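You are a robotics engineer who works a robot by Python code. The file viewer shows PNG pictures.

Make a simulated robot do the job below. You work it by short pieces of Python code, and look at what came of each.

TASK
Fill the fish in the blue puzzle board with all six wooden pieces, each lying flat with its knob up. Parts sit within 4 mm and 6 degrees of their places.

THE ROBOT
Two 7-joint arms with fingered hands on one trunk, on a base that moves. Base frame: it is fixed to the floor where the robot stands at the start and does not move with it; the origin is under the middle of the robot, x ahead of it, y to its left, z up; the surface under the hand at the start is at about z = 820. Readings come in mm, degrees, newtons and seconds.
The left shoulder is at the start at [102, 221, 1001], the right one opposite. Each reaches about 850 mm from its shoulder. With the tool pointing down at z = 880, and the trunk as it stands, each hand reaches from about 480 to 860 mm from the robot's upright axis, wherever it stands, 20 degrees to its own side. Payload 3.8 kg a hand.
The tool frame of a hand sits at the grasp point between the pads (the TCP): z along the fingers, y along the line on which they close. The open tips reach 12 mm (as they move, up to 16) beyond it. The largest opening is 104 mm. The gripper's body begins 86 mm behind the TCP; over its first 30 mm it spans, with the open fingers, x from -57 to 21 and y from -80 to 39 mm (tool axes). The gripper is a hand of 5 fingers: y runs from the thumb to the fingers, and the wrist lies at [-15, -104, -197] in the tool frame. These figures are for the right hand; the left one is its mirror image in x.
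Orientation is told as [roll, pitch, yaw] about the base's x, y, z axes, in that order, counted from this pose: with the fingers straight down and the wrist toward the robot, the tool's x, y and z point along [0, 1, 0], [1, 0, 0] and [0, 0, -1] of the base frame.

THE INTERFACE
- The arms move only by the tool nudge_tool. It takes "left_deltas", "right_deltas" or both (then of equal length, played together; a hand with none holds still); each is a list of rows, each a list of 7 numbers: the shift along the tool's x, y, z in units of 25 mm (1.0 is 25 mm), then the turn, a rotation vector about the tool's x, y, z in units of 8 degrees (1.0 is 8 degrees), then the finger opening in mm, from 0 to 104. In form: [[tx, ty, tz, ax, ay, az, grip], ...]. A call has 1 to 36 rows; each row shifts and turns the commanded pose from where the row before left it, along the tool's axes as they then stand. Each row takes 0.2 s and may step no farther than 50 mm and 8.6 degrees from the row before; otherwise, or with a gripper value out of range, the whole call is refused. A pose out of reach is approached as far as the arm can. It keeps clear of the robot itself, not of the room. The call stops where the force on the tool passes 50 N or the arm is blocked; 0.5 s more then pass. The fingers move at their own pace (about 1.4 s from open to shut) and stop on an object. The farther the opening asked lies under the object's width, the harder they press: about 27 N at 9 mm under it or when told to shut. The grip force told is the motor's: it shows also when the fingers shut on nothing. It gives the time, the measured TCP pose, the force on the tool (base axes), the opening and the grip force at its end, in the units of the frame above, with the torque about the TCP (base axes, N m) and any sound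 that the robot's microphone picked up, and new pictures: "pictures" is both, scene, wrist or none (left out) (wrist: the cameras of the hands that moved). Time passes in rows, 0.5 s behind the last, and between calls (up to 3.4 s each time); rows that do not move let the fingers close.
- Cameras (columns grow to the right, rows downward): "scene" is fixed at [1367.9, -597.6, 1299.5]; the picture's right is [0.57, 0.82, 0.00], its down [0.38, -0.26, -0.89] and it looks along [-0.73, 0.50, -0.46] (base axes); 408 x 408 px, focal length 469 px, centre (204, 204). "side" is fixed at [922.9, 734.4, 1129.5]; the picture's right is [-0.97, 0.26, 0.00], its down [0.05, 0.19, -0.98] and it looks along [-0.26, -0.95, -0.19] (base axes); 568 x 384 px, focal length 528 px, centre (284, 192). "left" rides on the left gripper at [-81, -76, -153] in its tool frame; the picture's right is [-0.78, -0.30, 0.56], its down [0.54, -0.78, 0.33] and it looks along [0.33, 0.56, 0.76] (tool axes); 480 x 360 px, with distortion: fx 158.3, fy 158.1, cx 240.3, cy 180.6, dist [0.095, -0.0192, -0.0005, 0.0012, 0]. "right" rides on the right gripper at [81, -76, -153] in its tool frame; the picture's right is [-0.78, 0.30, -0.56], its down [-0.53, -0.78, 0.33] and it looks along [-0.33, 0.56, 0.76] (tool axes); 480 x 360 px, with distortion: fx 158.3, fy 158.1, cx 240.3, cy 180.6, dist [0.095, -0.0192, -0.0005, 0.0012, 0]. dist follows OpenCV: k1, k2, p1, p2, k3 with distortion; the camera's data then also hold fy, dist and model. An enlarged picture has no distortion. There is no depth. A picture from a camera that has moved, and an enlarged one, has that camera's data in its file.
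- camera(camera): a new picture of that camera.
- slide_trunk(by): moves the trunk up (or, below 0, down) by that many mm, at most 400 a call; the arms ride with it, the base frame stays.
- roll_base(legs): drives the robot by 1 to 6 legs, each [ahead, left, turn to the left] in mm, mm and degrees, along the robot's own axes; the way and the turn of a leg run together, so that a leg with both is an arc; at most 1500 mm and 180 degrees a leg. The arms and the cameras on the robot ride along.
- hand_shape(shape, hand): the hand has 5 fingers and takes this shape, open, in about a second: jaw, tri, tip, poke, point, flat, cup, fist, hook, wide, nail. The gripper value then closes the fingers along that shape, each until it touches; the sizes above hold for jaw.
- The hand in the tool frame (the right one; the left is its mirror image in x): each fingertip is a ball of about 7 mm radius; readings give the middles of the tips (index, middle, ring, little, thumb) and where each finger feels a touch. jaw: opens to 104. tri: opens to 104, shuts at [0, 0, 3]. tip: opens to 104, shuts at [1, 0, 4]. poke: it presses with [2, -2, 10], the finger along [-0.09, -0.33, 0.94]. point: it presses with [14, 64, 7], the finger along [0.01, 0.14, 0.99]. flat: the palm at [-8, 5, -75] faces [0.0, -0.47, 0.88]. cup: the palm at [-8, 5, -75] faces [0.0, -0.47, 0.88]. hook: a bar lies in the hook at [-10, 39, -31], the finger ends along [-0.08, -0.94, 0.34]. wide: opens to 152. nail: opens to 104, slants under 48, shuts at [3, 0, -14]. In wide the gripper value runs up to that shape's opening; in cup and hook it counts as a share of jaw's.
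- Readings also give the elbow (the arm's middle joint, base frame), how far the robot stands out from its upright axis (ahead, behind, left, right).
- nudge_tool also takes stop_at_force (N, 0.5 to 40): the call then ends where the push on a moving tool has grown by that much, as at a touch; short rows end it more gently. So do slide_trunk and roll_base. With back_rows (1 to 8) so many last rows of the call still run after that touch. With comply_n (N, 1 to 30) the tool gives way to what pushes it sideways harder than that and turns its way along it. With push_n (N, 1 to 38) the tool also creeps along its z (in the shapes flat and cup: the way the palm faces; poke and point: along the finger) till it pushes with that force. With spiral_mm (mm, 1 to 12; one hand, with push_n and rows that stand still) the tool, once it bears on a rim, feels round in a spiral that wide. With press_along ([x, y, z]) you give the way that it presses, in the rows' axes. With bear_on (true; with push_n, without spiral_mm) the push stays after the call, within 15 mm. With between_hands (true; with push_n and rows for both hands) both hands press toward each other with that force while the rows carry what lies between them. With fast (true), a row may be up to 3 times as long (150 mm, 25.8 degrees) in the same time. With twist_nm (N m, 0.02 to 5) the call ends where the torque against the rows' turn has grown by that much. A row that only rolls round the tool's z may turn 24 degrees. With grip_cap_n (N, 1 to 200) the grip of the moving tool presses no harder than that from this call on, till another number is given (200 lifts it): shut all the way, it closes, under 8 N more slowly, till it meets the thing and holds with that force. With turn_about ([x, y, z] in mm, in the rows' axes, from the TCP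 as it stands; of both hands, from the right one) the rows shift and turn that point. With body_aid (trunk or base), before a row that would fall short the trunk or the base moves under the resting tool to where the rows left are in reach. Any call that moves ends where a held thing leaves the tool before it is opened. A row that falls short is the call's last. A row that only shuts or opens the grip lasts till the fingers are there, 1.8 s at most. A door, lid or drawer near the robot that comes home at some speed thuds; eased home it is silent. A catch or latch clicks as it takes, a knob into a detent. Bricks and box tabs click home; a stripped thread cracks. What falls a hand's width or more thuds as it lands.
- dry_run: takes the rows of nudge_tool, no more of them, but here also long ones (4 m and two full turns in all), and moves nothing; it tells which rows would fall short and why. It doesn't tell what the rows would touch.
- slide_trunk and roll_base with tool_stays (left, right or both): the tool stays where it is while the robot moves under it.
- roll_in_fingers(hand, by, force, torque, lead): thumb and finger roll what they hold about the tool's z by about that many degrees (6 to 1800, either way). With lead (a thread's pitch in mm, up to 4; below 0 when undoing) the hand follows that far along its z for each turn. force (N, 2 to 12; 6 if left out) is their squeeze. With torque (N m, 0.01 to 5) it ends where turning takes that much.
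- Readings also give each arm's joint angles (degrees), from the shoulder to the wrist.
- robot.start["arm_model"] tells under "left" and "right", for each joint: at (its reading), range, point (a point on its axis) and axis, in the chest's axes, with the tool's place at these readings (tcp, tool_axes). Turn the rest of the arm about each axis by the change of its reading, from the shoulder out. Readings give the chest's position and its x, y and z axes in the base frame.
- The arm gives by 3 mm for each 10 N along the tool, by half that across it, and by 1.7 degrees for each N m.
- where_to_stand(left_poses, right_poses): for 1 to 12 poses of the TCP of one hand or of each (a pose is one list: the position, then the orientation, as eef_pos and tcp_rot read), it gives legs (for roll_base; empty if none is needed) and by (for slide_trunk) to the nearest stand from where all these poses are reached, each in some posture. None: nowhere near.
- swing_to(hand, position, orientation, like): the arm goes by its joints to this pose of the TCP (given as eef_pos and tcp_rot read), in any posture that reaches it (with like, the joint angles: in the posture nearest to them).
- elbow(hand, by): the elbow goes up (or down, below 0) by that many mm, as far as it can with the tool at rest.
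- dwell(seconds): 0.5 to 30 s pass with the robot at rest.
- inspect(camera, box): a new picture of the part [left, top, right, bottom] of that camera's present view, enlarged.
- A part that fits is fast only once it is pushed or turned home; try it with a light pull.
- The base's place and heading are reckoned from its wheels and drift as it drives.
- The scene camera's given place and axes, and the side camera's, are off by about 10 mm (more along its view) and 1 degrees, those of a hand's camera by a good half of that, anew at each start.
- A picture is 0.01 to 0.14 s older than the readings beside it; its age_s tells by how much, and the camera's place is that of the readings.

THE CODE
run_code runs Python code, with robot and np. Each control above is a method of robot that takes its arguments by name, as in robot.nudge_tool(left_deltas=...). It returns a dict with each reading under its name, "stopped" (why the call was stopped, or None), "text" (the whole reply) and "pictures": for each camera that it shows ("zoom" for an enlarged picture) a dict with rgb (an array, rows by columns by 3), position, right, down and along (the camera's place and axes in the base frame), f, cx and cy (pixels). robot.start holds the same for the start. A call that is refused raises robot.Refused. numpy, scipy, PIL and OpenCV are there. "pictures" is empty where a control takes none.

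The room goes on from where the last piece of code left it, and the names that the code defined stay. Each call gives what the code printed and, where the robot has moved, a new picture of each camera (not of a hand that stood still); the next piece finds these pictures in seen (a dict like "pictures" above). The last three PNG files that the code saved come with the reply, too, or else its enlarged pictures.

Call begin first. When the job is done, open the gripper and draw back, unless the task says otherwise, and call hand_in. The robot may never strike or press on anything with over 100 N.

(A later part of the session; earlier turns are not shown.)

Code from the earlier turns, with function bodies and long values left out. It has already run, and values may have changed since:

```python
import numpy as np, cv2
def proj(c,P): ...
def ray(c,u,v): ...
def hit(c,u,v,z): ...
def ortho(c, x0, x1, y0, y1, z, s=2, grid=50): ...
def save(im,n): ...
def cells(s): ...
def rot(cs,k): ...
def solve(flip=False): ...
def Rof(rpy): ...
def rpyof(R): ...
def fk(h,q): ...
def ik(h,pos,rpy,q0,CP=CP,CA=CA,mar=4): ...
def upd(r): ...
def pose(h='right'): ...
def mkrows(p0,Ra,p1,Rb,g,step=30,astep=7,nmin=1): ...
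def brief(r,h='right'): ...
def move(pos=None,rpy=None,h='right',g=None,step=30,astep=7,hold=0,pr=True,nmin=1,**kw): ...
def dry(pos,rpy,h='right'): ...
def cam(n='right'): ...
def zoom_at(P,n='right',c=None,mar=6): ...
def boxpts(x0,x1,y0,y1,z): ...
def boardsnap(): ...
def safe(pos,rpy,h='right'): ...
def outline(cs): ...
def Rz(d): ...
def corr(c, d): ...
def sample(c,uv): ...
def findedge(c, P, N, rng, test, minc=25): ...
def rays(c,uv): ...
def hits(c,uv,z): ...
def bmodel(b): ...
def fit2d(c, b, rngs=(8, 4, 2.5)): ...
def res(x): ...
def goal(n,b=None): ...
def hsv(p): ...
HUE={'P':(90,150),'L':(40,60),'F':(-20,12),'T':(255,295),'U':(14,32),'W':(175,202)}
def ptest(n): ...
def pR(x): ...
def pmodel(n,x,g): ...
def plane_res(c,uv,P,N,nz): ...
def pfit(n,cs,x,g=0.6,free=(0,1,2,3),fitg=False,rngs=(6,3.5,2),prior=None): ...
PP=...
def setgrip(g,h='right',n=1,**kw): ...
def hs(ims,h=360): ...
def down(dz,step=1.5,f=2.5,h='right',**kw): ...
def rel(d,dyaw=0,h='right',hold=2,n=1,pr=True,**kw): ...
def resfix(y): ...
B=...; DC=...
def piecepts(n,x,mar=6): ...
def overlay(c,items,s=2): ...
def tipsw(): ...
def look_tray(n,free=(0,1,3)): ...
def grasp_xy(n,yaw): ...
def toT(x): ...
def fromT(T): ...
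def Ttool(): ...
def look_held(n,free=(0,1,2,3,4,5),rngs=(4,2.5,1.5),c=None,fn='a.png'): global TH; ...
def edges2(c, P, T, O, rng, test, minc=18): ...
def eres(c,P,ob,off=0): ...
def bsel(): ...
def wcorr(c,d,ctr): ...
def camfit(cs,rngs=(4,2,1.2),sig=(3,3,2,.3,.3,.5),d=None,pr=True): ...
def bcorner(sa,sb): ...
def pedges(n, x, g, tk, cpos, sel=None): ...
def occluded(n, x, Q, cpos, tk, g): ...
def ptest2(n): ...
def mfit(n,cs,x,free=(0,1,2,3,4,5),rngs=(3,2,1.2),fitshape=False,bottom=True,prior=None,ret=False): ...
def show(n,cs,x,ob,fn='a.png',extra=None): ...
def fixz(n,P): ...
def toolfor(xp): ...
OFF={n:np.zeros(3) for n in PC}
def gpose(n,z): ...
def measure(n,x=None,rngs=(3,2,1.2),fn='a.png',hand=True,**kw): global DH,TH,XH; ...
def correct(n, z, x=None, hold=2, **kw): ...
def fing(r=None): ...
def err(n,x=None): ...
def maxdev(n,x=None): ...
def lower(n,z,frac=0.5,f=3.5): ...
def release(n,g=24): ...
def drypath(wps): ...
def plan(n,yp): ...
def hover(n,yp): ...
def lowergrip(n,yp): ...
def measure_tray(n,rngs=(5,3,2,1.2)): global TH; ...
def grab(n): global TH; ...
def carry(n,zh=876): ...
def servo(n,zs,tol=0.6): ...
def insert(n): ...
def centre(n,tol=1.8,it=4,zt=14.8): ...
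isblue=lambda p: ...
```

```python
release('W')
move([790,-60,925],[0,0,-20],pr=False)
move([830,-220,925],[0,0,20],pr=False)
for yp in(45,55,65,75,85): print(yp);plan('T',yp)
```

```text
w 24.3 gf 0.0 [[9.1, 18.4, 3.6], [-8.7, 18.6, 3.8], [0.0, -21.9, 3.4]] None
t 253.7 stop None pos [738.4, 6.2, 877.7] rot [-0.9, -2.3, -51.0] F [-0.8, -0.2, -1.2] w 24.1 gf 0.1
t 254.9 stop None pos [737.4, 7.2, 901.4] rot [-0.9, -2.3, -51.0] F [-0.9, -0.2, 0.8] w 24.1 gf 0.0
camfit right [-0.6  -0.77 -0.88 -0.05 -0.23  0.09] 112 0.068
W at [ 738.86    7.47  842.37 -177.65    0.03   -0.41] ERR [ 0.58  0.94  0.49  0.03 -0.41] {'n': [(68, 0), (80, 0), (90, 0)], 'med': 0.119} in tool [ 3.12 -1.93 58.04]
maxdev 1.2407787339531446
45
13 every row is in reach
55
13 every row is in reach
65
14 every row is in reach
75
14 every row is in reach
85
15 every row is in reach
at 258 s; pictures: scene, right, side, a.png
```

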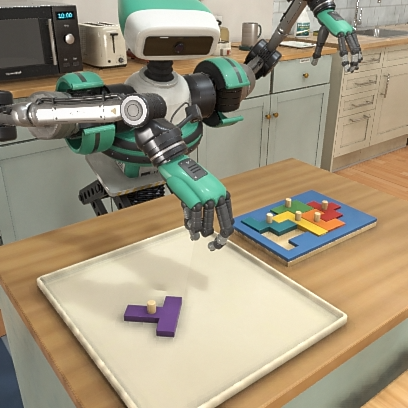

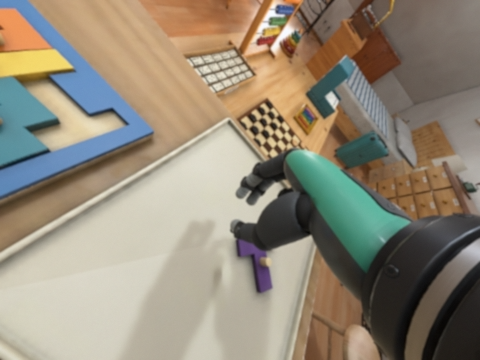

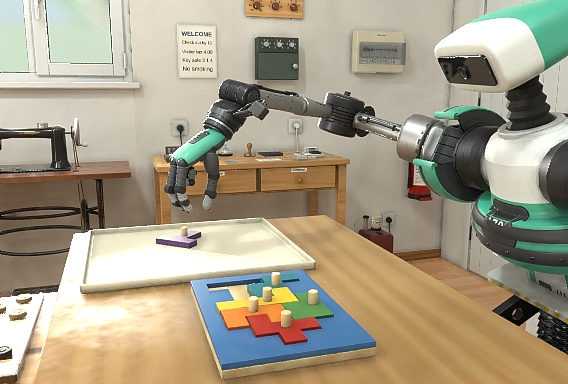

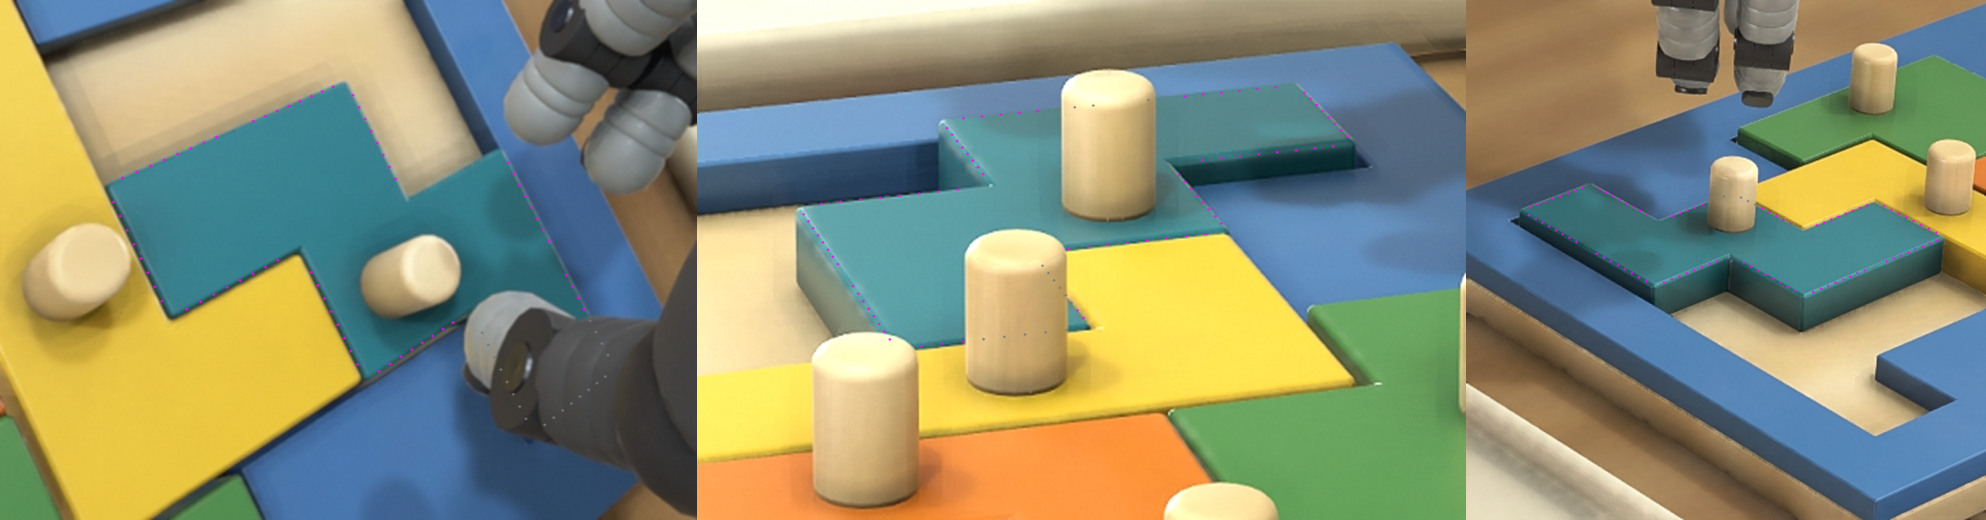

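```python
OFF['T']=np.array([0.1,0.0,0])
hover('T',72)
k,r=lowergrip('T',72)
if not r['stopped'] and centre('T',zt=15.2): grab('T')
```

```text
t 260.9 stop None pos [848.7, -334.2, 914.7] rot [0.1, -0.3, 72.3] F [0.6, -0.6, 0.6] w 26.3 gf 0.0
[505.2, -412.0, 1043.4] [119.5, 46.4, -89.7, 47.3, 125.1, -87.8, -68.8]
t 262.0 stop None pos [846.3, -331.3, 879.6] rot [-0.4, 0.1, 71.7] F [-0.3, -0.1, 0.2] w 26.3 gf 0.0
[497.6, -424.5, 1026.4]
T [ 848.   -330.15  836.     49.53    0.      0.  ] 77 0.19
  free z [ 848.94 -329.58  834.57   49.63    0.      0.  ]
t 262.9 stop None pos [847.0, -330.3, 868.9] rot [0.0, 0.0, 71.7] F [-0.6, -0.3, 0.0] w 26.3 gf 0.1
T [ 846.78 -331.95  836.     49.4     0.      0.  ] 70 0.28
  free z [ 846.81 -331.98  835.99   49.44    0.      0.  ]
t 264.8 stop None pos [846.1, -334.0, 849.6] rot [0.0, 0.0, 72.1] F [-0.4, 0.5, -0.3] w 26.3 gf 0.1
[500.1, -421.9, 1015.6]
T [ 849.58 -331.43  836.     50.59    0.      0.  ] 55 0.32
  free z [ 850.3  -330.84  834.72   50.73    0.      0.  ]
knob in tool [-2.52  3.51 13.6 ] None
knob in tool [-2.52  3.51 13.6 ]
t 265.3 stop None pos [849.0, -334.0, 849.9] rot [0.1, 0.0, 72.1] F [-0.6, 0.8, 0.5] w 26.3 gf 0.1
T [ 850.93 -330.    836.     50.74    0.      0.  ] 55 0.31
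  free z [ 851.53 -329.45  834.96   50.88    0.      0.  ]
knob in tool [-0.63  4.4  13.9 ]
t 265.8 stop None pos [848.5, -332.2, 850.7] rot [0.1, 0.0, 72.1] F [0.3, 0.3, -0.1] w 26.3 gf 0.1
T [ 849.44 -330.38  836.     50.78    0.      0.  ] 50 0.21
  free z [ 849.73 -330.17  835.4    50.81    0.      0.  ]
knob in tool [-0.36  2.02 14.7 ]
   w 2.5 gf 8.4 [[8.6, 9.6, 3.4], [-9.5, 8.8, 4.2], [-0.1, -8.4, 4.1]] [[5.3, 6.7, 3.8], [-5.2, 6.6, 4.0], None, None, [1.7, -3.3, 2.8]]
t 269.5 stop None pos [848.5, -333.6, 882.8] rot [0.1, 0.0, 72.1] F [0.1, 0.5, 0.1] w 4.1 gf 9.6
   w 4.1 gf 9.6 [[8.6, 9.6, 3.4], [-8.6, 8.0, 2.5], [-0.1, -8.4, 4.1]] [[6.3, 6.4, 4.3], [-5.2, 5.7, 3.4], None, None, [0.9, -2.9, 2.1]]
held T [ 847.09 -328.4   868.36   51.01   -2.64    0.27] {'n': [(22, 37), (47, 24)], 'med': 0.12} [ 847.84 -330.52  869.39] in tool [ 1.55  2.73 13.41] [0.65 2.59]
at 270 s; pictures: scene, right, side, b.png, a.png
```

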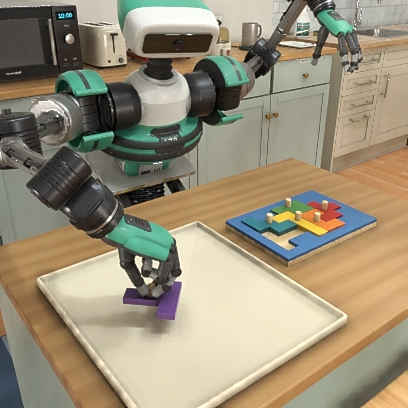

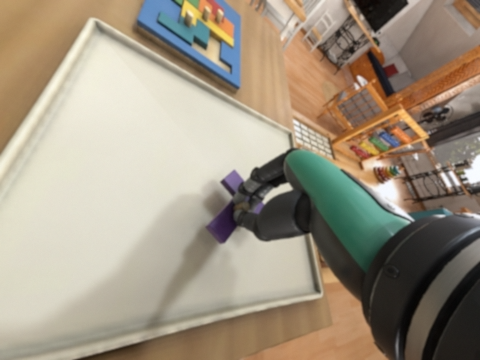

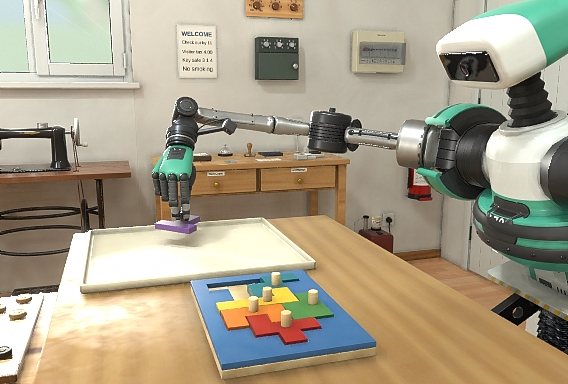

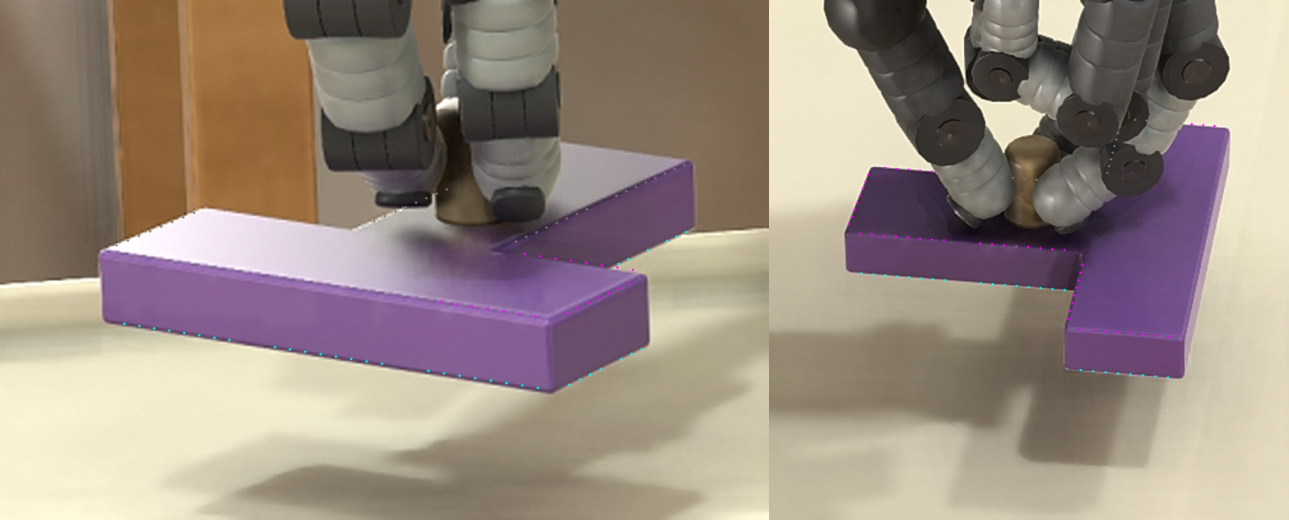

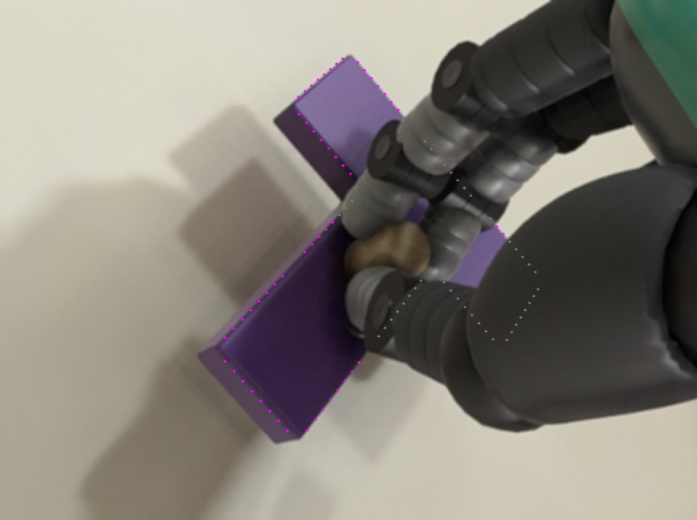

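```python
HUE['T']=(250,315)
carry('T',880)
```

```text
[791.55  10.55 911.26] [  0.65  -2.59 -67.07]
8 every row is in reach
t 273.8 stop None pos [819.7, -160.4, 913.2] rot [-0.1, 0.1, 2.6] F [0.1, 0.1, -0.3] w 4.1 gf 10.0
[489.3, -418.4, 1089.7] [134.5, 47.5, -105.3, 100.8, 78.4, -67.2, 54.1]
   w 4.1 gf 10.0 [[8.6, 9.6, 3.4], [-8.6, 8.0, 2.5], [-0.1, -8.4, 4.1]] [[6.0, 6.7, 4.7], [-5.3, 6.5, 3.0], None, None, [0.8, -2.5, 2.9]]
t 277.1 stop None pos [790.9, 9.7, 911.9] rot [0.2, -2.3, -66.9] F [0.0, -0.2, -0.9] w 4.0 gf 10.2
[561.4, -174.5, 1103.3] [131.9, -3.7, -104.4, 63.3, 85.7, -111.4, 125.0]
   w 4.0 gf 10.2 [[8.6, 9.6, 3.4], [-8.6, 8.0, 2.5], [-0.1, -8.4, 4.1]] [[5.7, 7.2, 4.2], [-4.7, 6.4, 3.9], None, None, [0.6, -2.5, 2.7]]
t 278.1 stop None pos [792.3, 10.0, 892.9] rot [0.8, -2.8, -67.0] F [0.2, 0.1, -0.6] w 4.0 gf 10.2
[568.5, -179.2, 1086.7]
camfit right [-0.68  0.49  0.4  -0.18  0.07 -0.02] 104 0.041
T at [794.55   8.36 879.18 -88.09  -0.12  -0.36] ERR [ 0.13  0.22  0.05 -0.12 -0.36] {'n': [(46, 8), (45, 34), (81, 43)], 'med': 0.132} in tool [ 1.6   2.5  14.47]
at 278 s; pictures: scene, right, side, a.png
```

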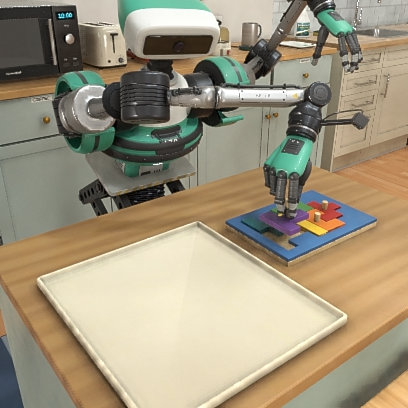

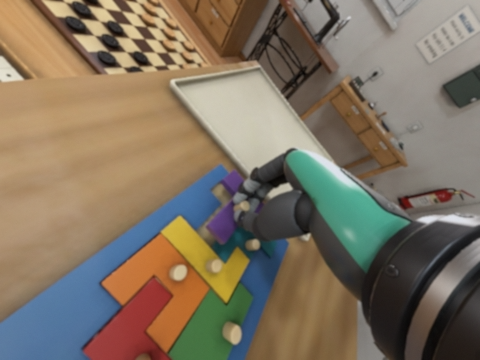

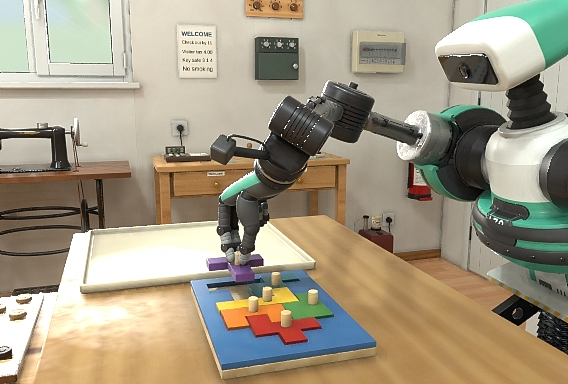

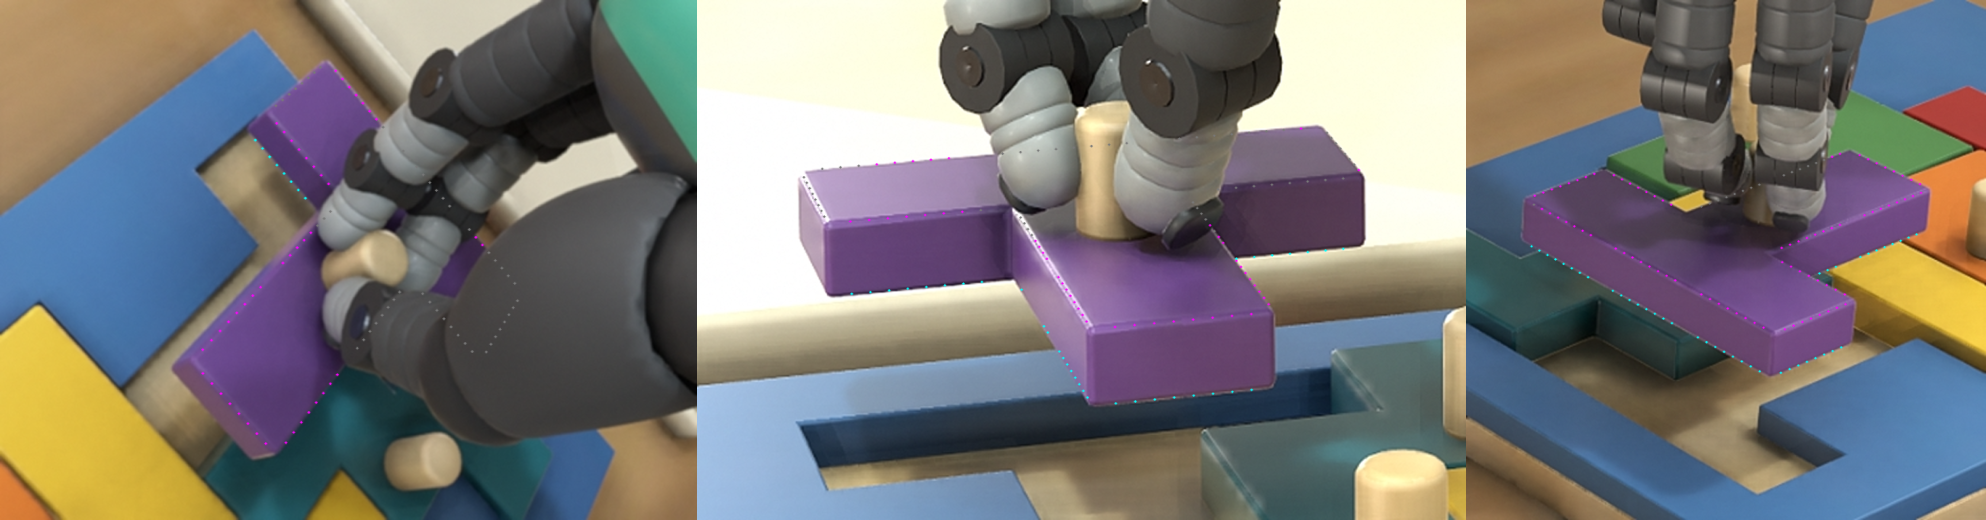

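```python
if servo('T',[866,858,858,858,858,858]): print(insert('T'))
```

```text
t 279.3 stop None pos [792.8, 11.3, 881.7] rot [0.8, -2.9, -66.9] F [0.1, -0.1, -0.8] w 4.0 gf 9.9
camfit right [-0.93  1.29  0.27 -0.06  0.01  0.03] 104 0.061
T at [794.18   7.48 866.86 -87.9   -0.05  -0.35] ERR [-0.24 -0.66  0.24 -0.05 -0.35] {'n': [(46, 8), (49, 39), (82, 44)], 'med': 0.121} in tool [-0.15  4.86 15.44]
      maxdev 0.83
t 280.1 stop None pos [793.3, 10.0, 872.0] rot [0.4, -2.4, -67.4] F [-0.5, 0.1, -0.5] w 3.1 gf 9.7
camfit right [-0.38  1.95  0.01 -0.17 -0.19  0.06] 109 0.066
T at [795.49   8.69 858.05 -87.65   0.44  -1.18] ERR [ 1.07  0.55  0.49  0.44 -1.18] {'n': [(44, 24), (43, 39), (83, 44)], 'med': 0.144} in tool [ 0.98  3.48 14.44]
      maxdev 1.66
t 280.7 stop None pos [793.4, 10.6, 872.1] rot [-0.8, -2.0, -67.9] F [0.1, 1.1, 0.1] w 3.0 gf 9.9
camfit right [-0.37  0.12  0.4  -0.18 -0.09  0.06] 112 0.054
T at [793.75   8.18 857.22 -88.39   0.17   0.  ] ERR [-0.67  0.04 -0.25  0.17  0.  ] {'n': [(47, 24), (47, 31), (83, 44)], 'med': 0.162} in tool [-0.14  2.15 15.64]
      maxdev 0.83
t 281.4 stop None pos [793.3, 10.6, 872.1] rot [-1.0, -2.1, -67.8] F [-0.2, -0.2, -0.9] w 3.0 gf 9.9
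camfit right [-0.14  1.45 -0.42 -0.12 -0.12 -0.06] 110 0.059
T at [794.91   7.88 858.27 -88.34   0.14  -0.1 ] ERR [ 0.49 -0.26 -0.2   0.14 -0.1 ] {'n': [(48, 24), (45, 31), (80, 44)], 'med': 0.162} in tool [ 0.38  4.07 13.77]
      maxdev 0.63
t 282.0 stop None pos [793.2, 10.9, 871.9] rot [-1.0, -2.6, -67.5] F [-0.1, -0.6, -0.3] w 3.0 gf 9.8
camfit right [-0.63  0.82 -0.14 -0.27 -0.17 -0.  ] 108 0.065
T at [794.79   8.44 858.05 -87.95  -0.42  -0.12] ERR [ 0.37  0.3   0.2  -0.42 -0.12] {'n': [(48, 24), (60, 31), (82, 44)], 'med': 0.155} in tool [ 1.07  3.34 14.29]
      maxdev 0.53
t 283.6 stop None pos [793.9, 10.4, 865.5] rot [-1.0, -2.6, -67.5] F [0.6, -0.3, 0.1] w 3.0 gf 9.5
   meanF [0.09, 0.24, -0.32]
camfit right [ 0.88  2.15  1.2  -0.18 -0.47  0.15] 112 0.065
T at [794.7    8.26 850.54 -87.93  -0.35  -0.28] ERR [ 0.28  0.12  0.21 -0.35 -0.28] {'n': [(48, 0), (65, 0), (81, 0)], 'med': 0.178} in tool [-1.55  3.24 16.82]
      maxdev 0.47
t 284.8 stop None pos [792.2, 11.9, 860.8] rot [-1.0, -2.6, -67.5] F [-0.1, 0.3, 0.4] w 3.0 gf 9.8
   meanF [-0.12, -0.1, -0.51]
camfit right [ 0.31  1.33  0.75 -0.15 -0.47 -0.03] 108 0.057
T at [794.37   9.5  845.56 -88.21  -0.52  -0.41] ERR [-0.05  1.36 -0.07 -0.52 -0.41] {'n': [(49, 0), (67, 0), (84, 0)], 'med': 0.18} in tool [ 0.66  3.45 16.58]
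      maxdev 1.29
t 286.0 stop None pos [792.5, 10.7, 857.6] rot [-1.0, -2.6, -67.5] F [0.0, 0.3, -0.1] w 3.0 gf 10.0
   meanF [0.01, 0.2, -0.05]
camfit right [-0.34  1.29  0.77 -0.12 -0.47  0.06] 114 0.054
T at [794.46   9.15 842.77 -88.55  -0.29   0.07] ERR [ 0.04  1.01 -0.4  -0.29  0.07] {'n': [(47, 0), (52, 0), (83, 0)], 'med': 0.181} in tool [ 1.27  2.8  16.13]
      maxdev 1.21
True
at 286 s; pictures: scene, right, side, a.png
```

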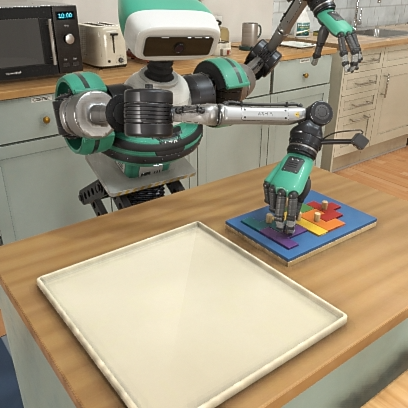

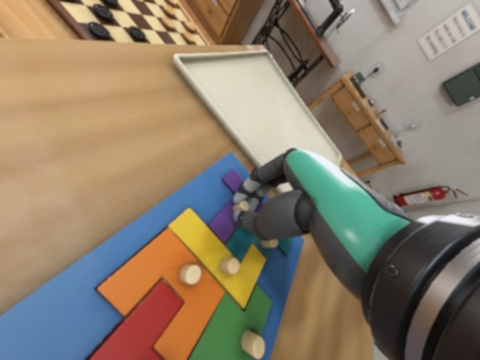

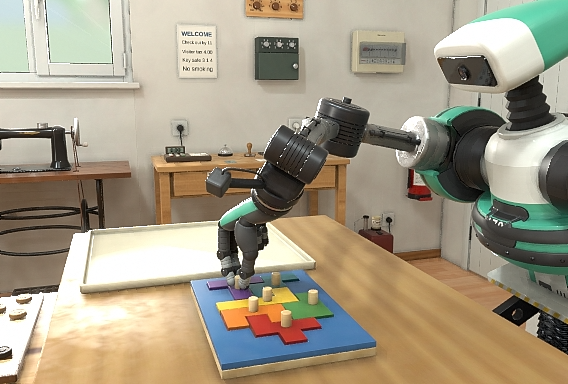

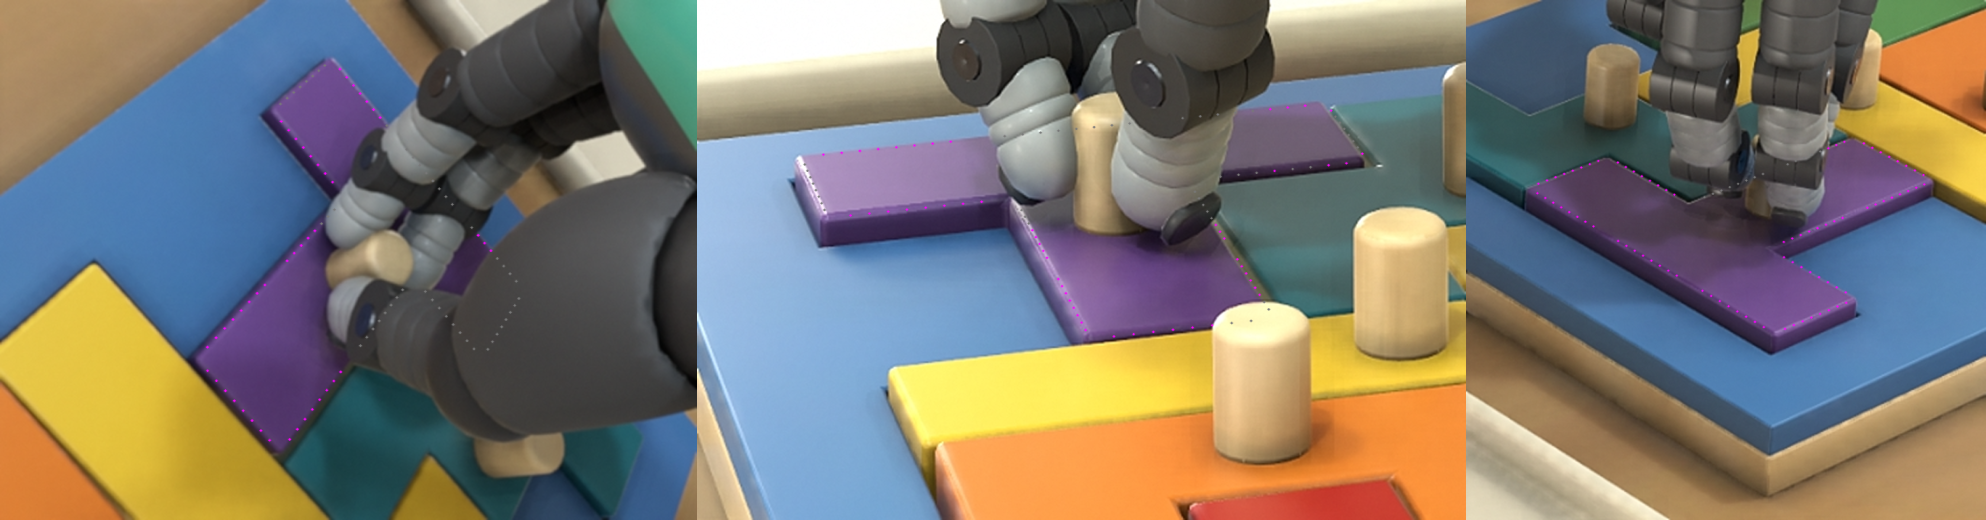

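```python
r=rel([0,0,-0.5],hold=2)
release('T')
r=move([790,-20,960],[0,0,-30],pr=False)
r=move([790,-50,965],[0,0,-5],hold=2);print(r['right_elbow'])
upd(robot.dwell(seconds=2))
for n in 'FUPLWT':
    OFF[n]=np.zeros(3);measure(n,gpose(n,842.4),bottom=False,fn='t.png')
c=corr(cam(),DC)
z=wcorr(corr(zoom_at(boxpts(670,860,-60,215,840),c=c),DC),DH,B[:3])
save(ortho(z,660,870,-80,230,842.4,3.2),'a.png')
save(fixz('side',boxpts(670,860,-60,215,840)+boxpts(670,860,-60,215,820))['rgb'],'b.png')
save(cv2.resize(fixz('scene',boxpts(670,860,-60,215,840))['rgb'],None,fx=2,fy=2,interpolation=cv2.INTER_CUBIC),'c.png')
```

```text
t 286.7 stop None pos [792.5, 10.7, 857.7] rot [-1.0, -2.7, -67.6] F [-0.8, 0.5, -0.7] w 3.0 gf 9.9
   w 21.3 gf 0.1 [[8.9, 18.8, 4.0], [-8.7, 18.1, 3.6], [0.0, -19.9, 2.9]] None
t 290.6 stop None pos [792.9, 10.8, 879.5] rot [-1.0, -2.7, -67.6] F [-1.1, -0.1, 0.2] w 21.3 gf 0.0
t 291.6 stop None pos [793.6, 9.9, 904.6] rot [-1.1, -2.6, -67.5] F [0.8, -0.1, -0.3] w 21.3 gf 0.0
camfit right [-1.19  1.97 -0.53 -0.26 -0.06 -0.05] 77 0.059
T at [794.7    8.94 842.44 -87.9   -0.05   0.21] ERR [ 0.28  0.8   0.25 -0.05  0.21] {'n': [(75, 0), (87, 0), (89, 0)], 'med': 0.172} in tool [ 2.24  0.79 62.04]
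maxdev 0.940611081152005
t 294.5 stop None pos [791.6, -47.5, 965.6] rot [0.0, 0.2, -5.1] F [0.0, -0.3, 0.5] w 21.3 gf 0.0
[533.9, -344.2, 1111.9]
camfit right [ 1.31 -0.24 -1.1  -0.19 -0.11  0.  ] 82 0.039
F at [ 761.76  147.7   842.29 -178.43   -0.79    0.7 ] ERR [-0.18  1.12 -0.28 -0.79  0.7 ] {'n': [(71, 0), (90, 0), (85, 0)], 'med': 0.151} in tool [191.87 -48.   122.44]
camfit right [ 1.32 -0.2  -1.08 -0.22 -0.09 -0.01] 88 0.037
U at [790.9   92.57 842.44  90.8    0.13   0.1 ] ERR [-0.71  0.82 -1.06  0.13  0.1 ] {'n': [(0, 0), (60, 0), (81, 0)], 'med': 0.107} in tool [139.57 -13.99 122.21]
camfit right [ 1.3  -0.22 -1.11 -0.21 -0.1  -0.  ] 82 0.033
P at [707.99  90.2  842.45   2.53  -0.22   0.61] ERR [-0.01  1.17  0.67 -0.22  0.61] {'n': [(64, 0), (66, 0), (67, 0)], 'med': 0.143} in tool [129.72 -96.32 122.6 ]
camfit right [ 1.32 -0.17 -1.06 -0.25 -0.1   0.  ] 92 0.04
L at [765.55  63.65 842.57 -87.92   0.1    0.28] ERR [0.9  0.68 0.22 0.1  0.28] {'n': [(25, 0), (63, 0), (86, 0)], 'med': 0.151} in tool [108.44 -36.61 122.27]
camfit right [ 1.29 -0.29 -1.12 -0.18 -0.14  0.  ] 100 0.035
W at [ 738.99    7.12  842.46 -177.55    0.13   -0.13] ERR [ 0.41  0.78  0.59  0.13 -0.13] {'n': [(72, 0), (80, 0), (84, 0)], 'med': 0.105} in tool [ 49.86 -57.92 122.47]
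camfit right [ 1.28 -0.22 -1.12 -0.24 -0.19  0.01] 98 0.04
T at [794.49   8.68 842.46 -87.84   0.03   0.03] ERR [0.17 0.54 0.3  0.03 0.03] {'n': [(86, 0), (88, 0), (89, 0)], 'med': 0.11} in tool [ 56.37  -2.78 122.32]
at 296 s; pictures: scene, right, side, a.png, b.png, c.png
```

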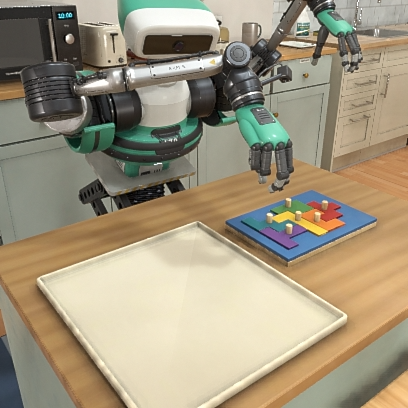

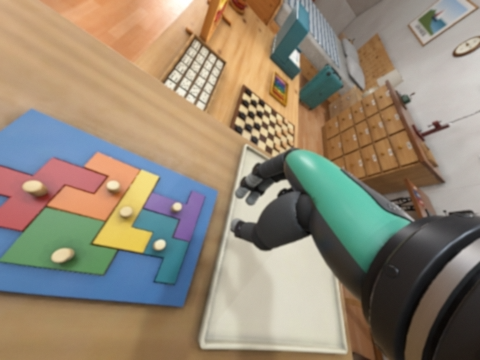

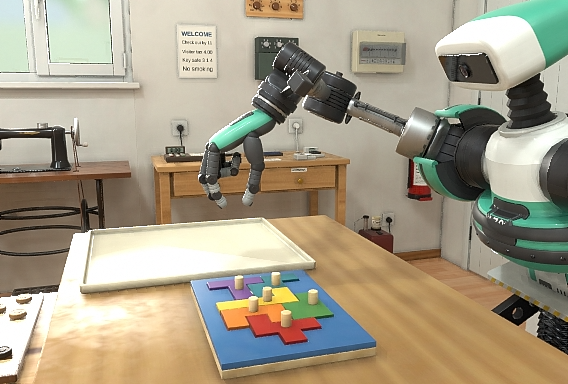

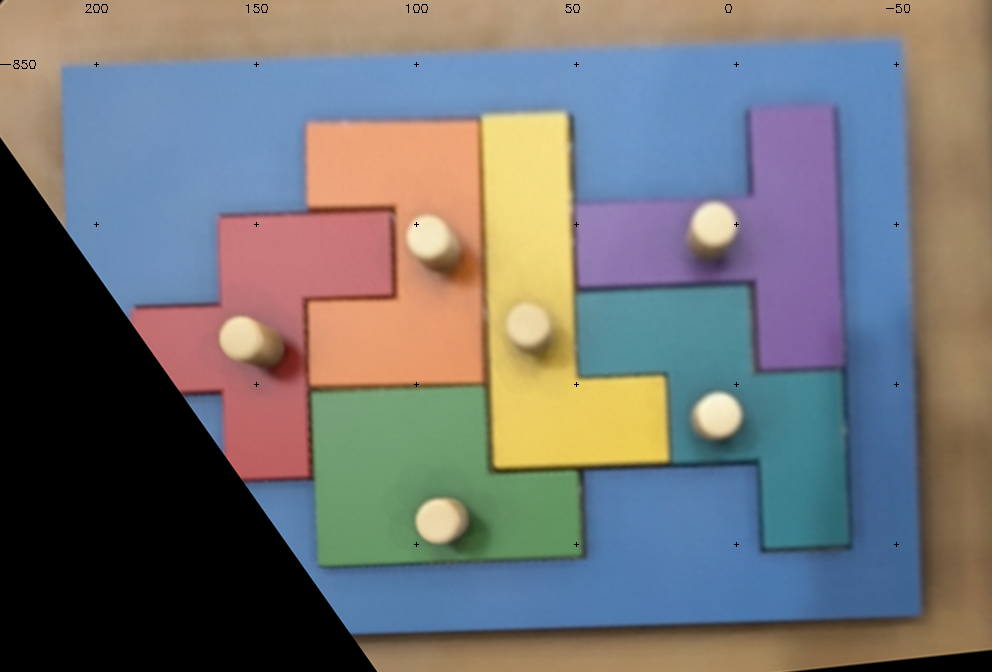

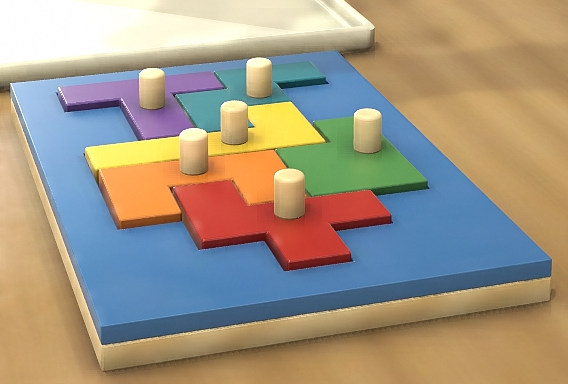

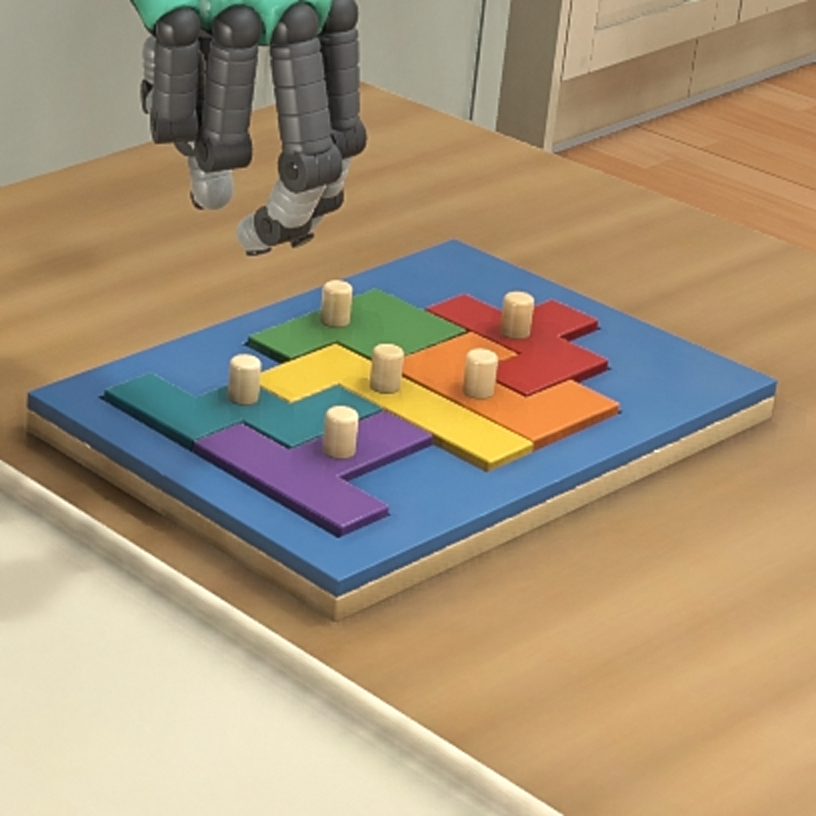

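```python
r=move([740,-230,1040],[0,0,0])
r=upd(robot.hand_shape(shape='jaw',hand='right'));setgrip(104,n=2)
r=move([690,-300,1060],[0,0,0],hold=2);print(r['right_elbow'])
upd(robot.dwell(seconds=2))
for n in 'FUPLWT': measure(n,gpose(n,842.4),bottom=False,hand=False,fn='t.png')
save(fixz('side',boxpts(670,860,-60,215,840)+boxpts(670,860,-60,215,820))['rgb'],'t.png')
```

```text
t 298.3 stop None pos [738.8, -231.3, 1042.7] rot [-0.4, -0.3, 0.1] F [-0.2, 1.5, 0.7] w 21.3 gf 0.1
t 300.9 stop None pos [690.3, -300.3, 1058.1] rot [0.1, -0.1, 0.1] F [0.0, 0.4, 0.3] w 94.9 gf 0.1
[378.1, -493.3, 1064.5]
F at [ 761.4   147.87  842.32 -177.59   -0.77    0.39] ERR [-0.53  1.29  0.55 -0.77  0.39] {'n': [(90, 0), (85, 0)], 'med': 0.205} in tool [447.89  70.83 216.69]
U at [790.9   92.56 842.44  90.78   0.12   0.09] ERR [-0.71  0.81 -1.08  0.12  0.09] {'n': [(60, 0), (81, 0)], 'med': 0.121} in tool [392.58 100.32 216.52]
P at [708.01  89.73 842.48   2.77  -0.12   0.6 ] ERR [ 0.01  0.7   0.91 -0.12  0.6 ] {'n': [(66, 0), (67, 0)], 'med': 0.112} in tool [389.76  17.44 216.33]
L at [765.32  63.54 842.54 -87.87   0.16   0.15] ERR [0.68 0.56 0.27 0.16 0.15] {'n': [(67, 0), (86, 0)], 'med': 0.129} in tool [363.56  74.74 216.33]
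W at [ 738.82    7.23  842.36 -177.26   -0.04   -0.14] ERR [ 0.24  0.9   0.89 -0.04 -0.14] {'n': [(78, 0), (83, 0)], 'med': 0.1} in tool [307.25  48.25 216.36]
T at [794.67   8.83 842.49 -88.04   0.07   0.04] ERR [0.35 0.69 0.1  0.07 0.04] {'n': [(80, 0), (89, 0)], 'med': 0.089} in tool [308.85 104.1  216.33]
at 307 s; pictures: scene, right, side, t.png
```

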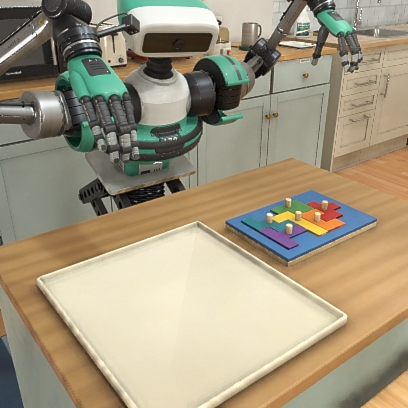

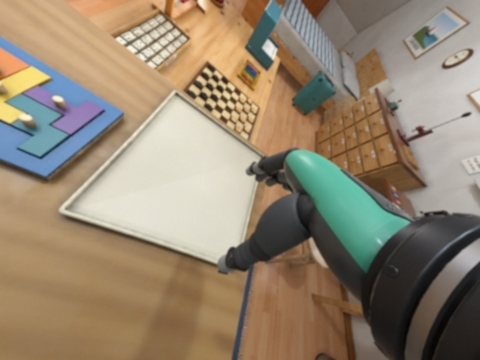

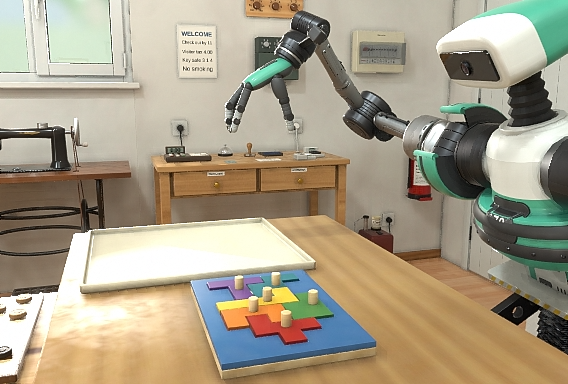

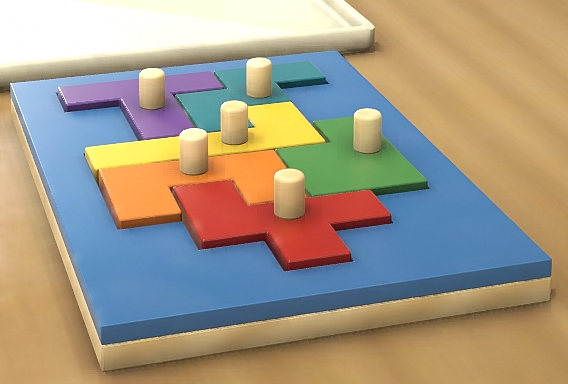

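Request:
hand_in()

```text
Handed in.
```

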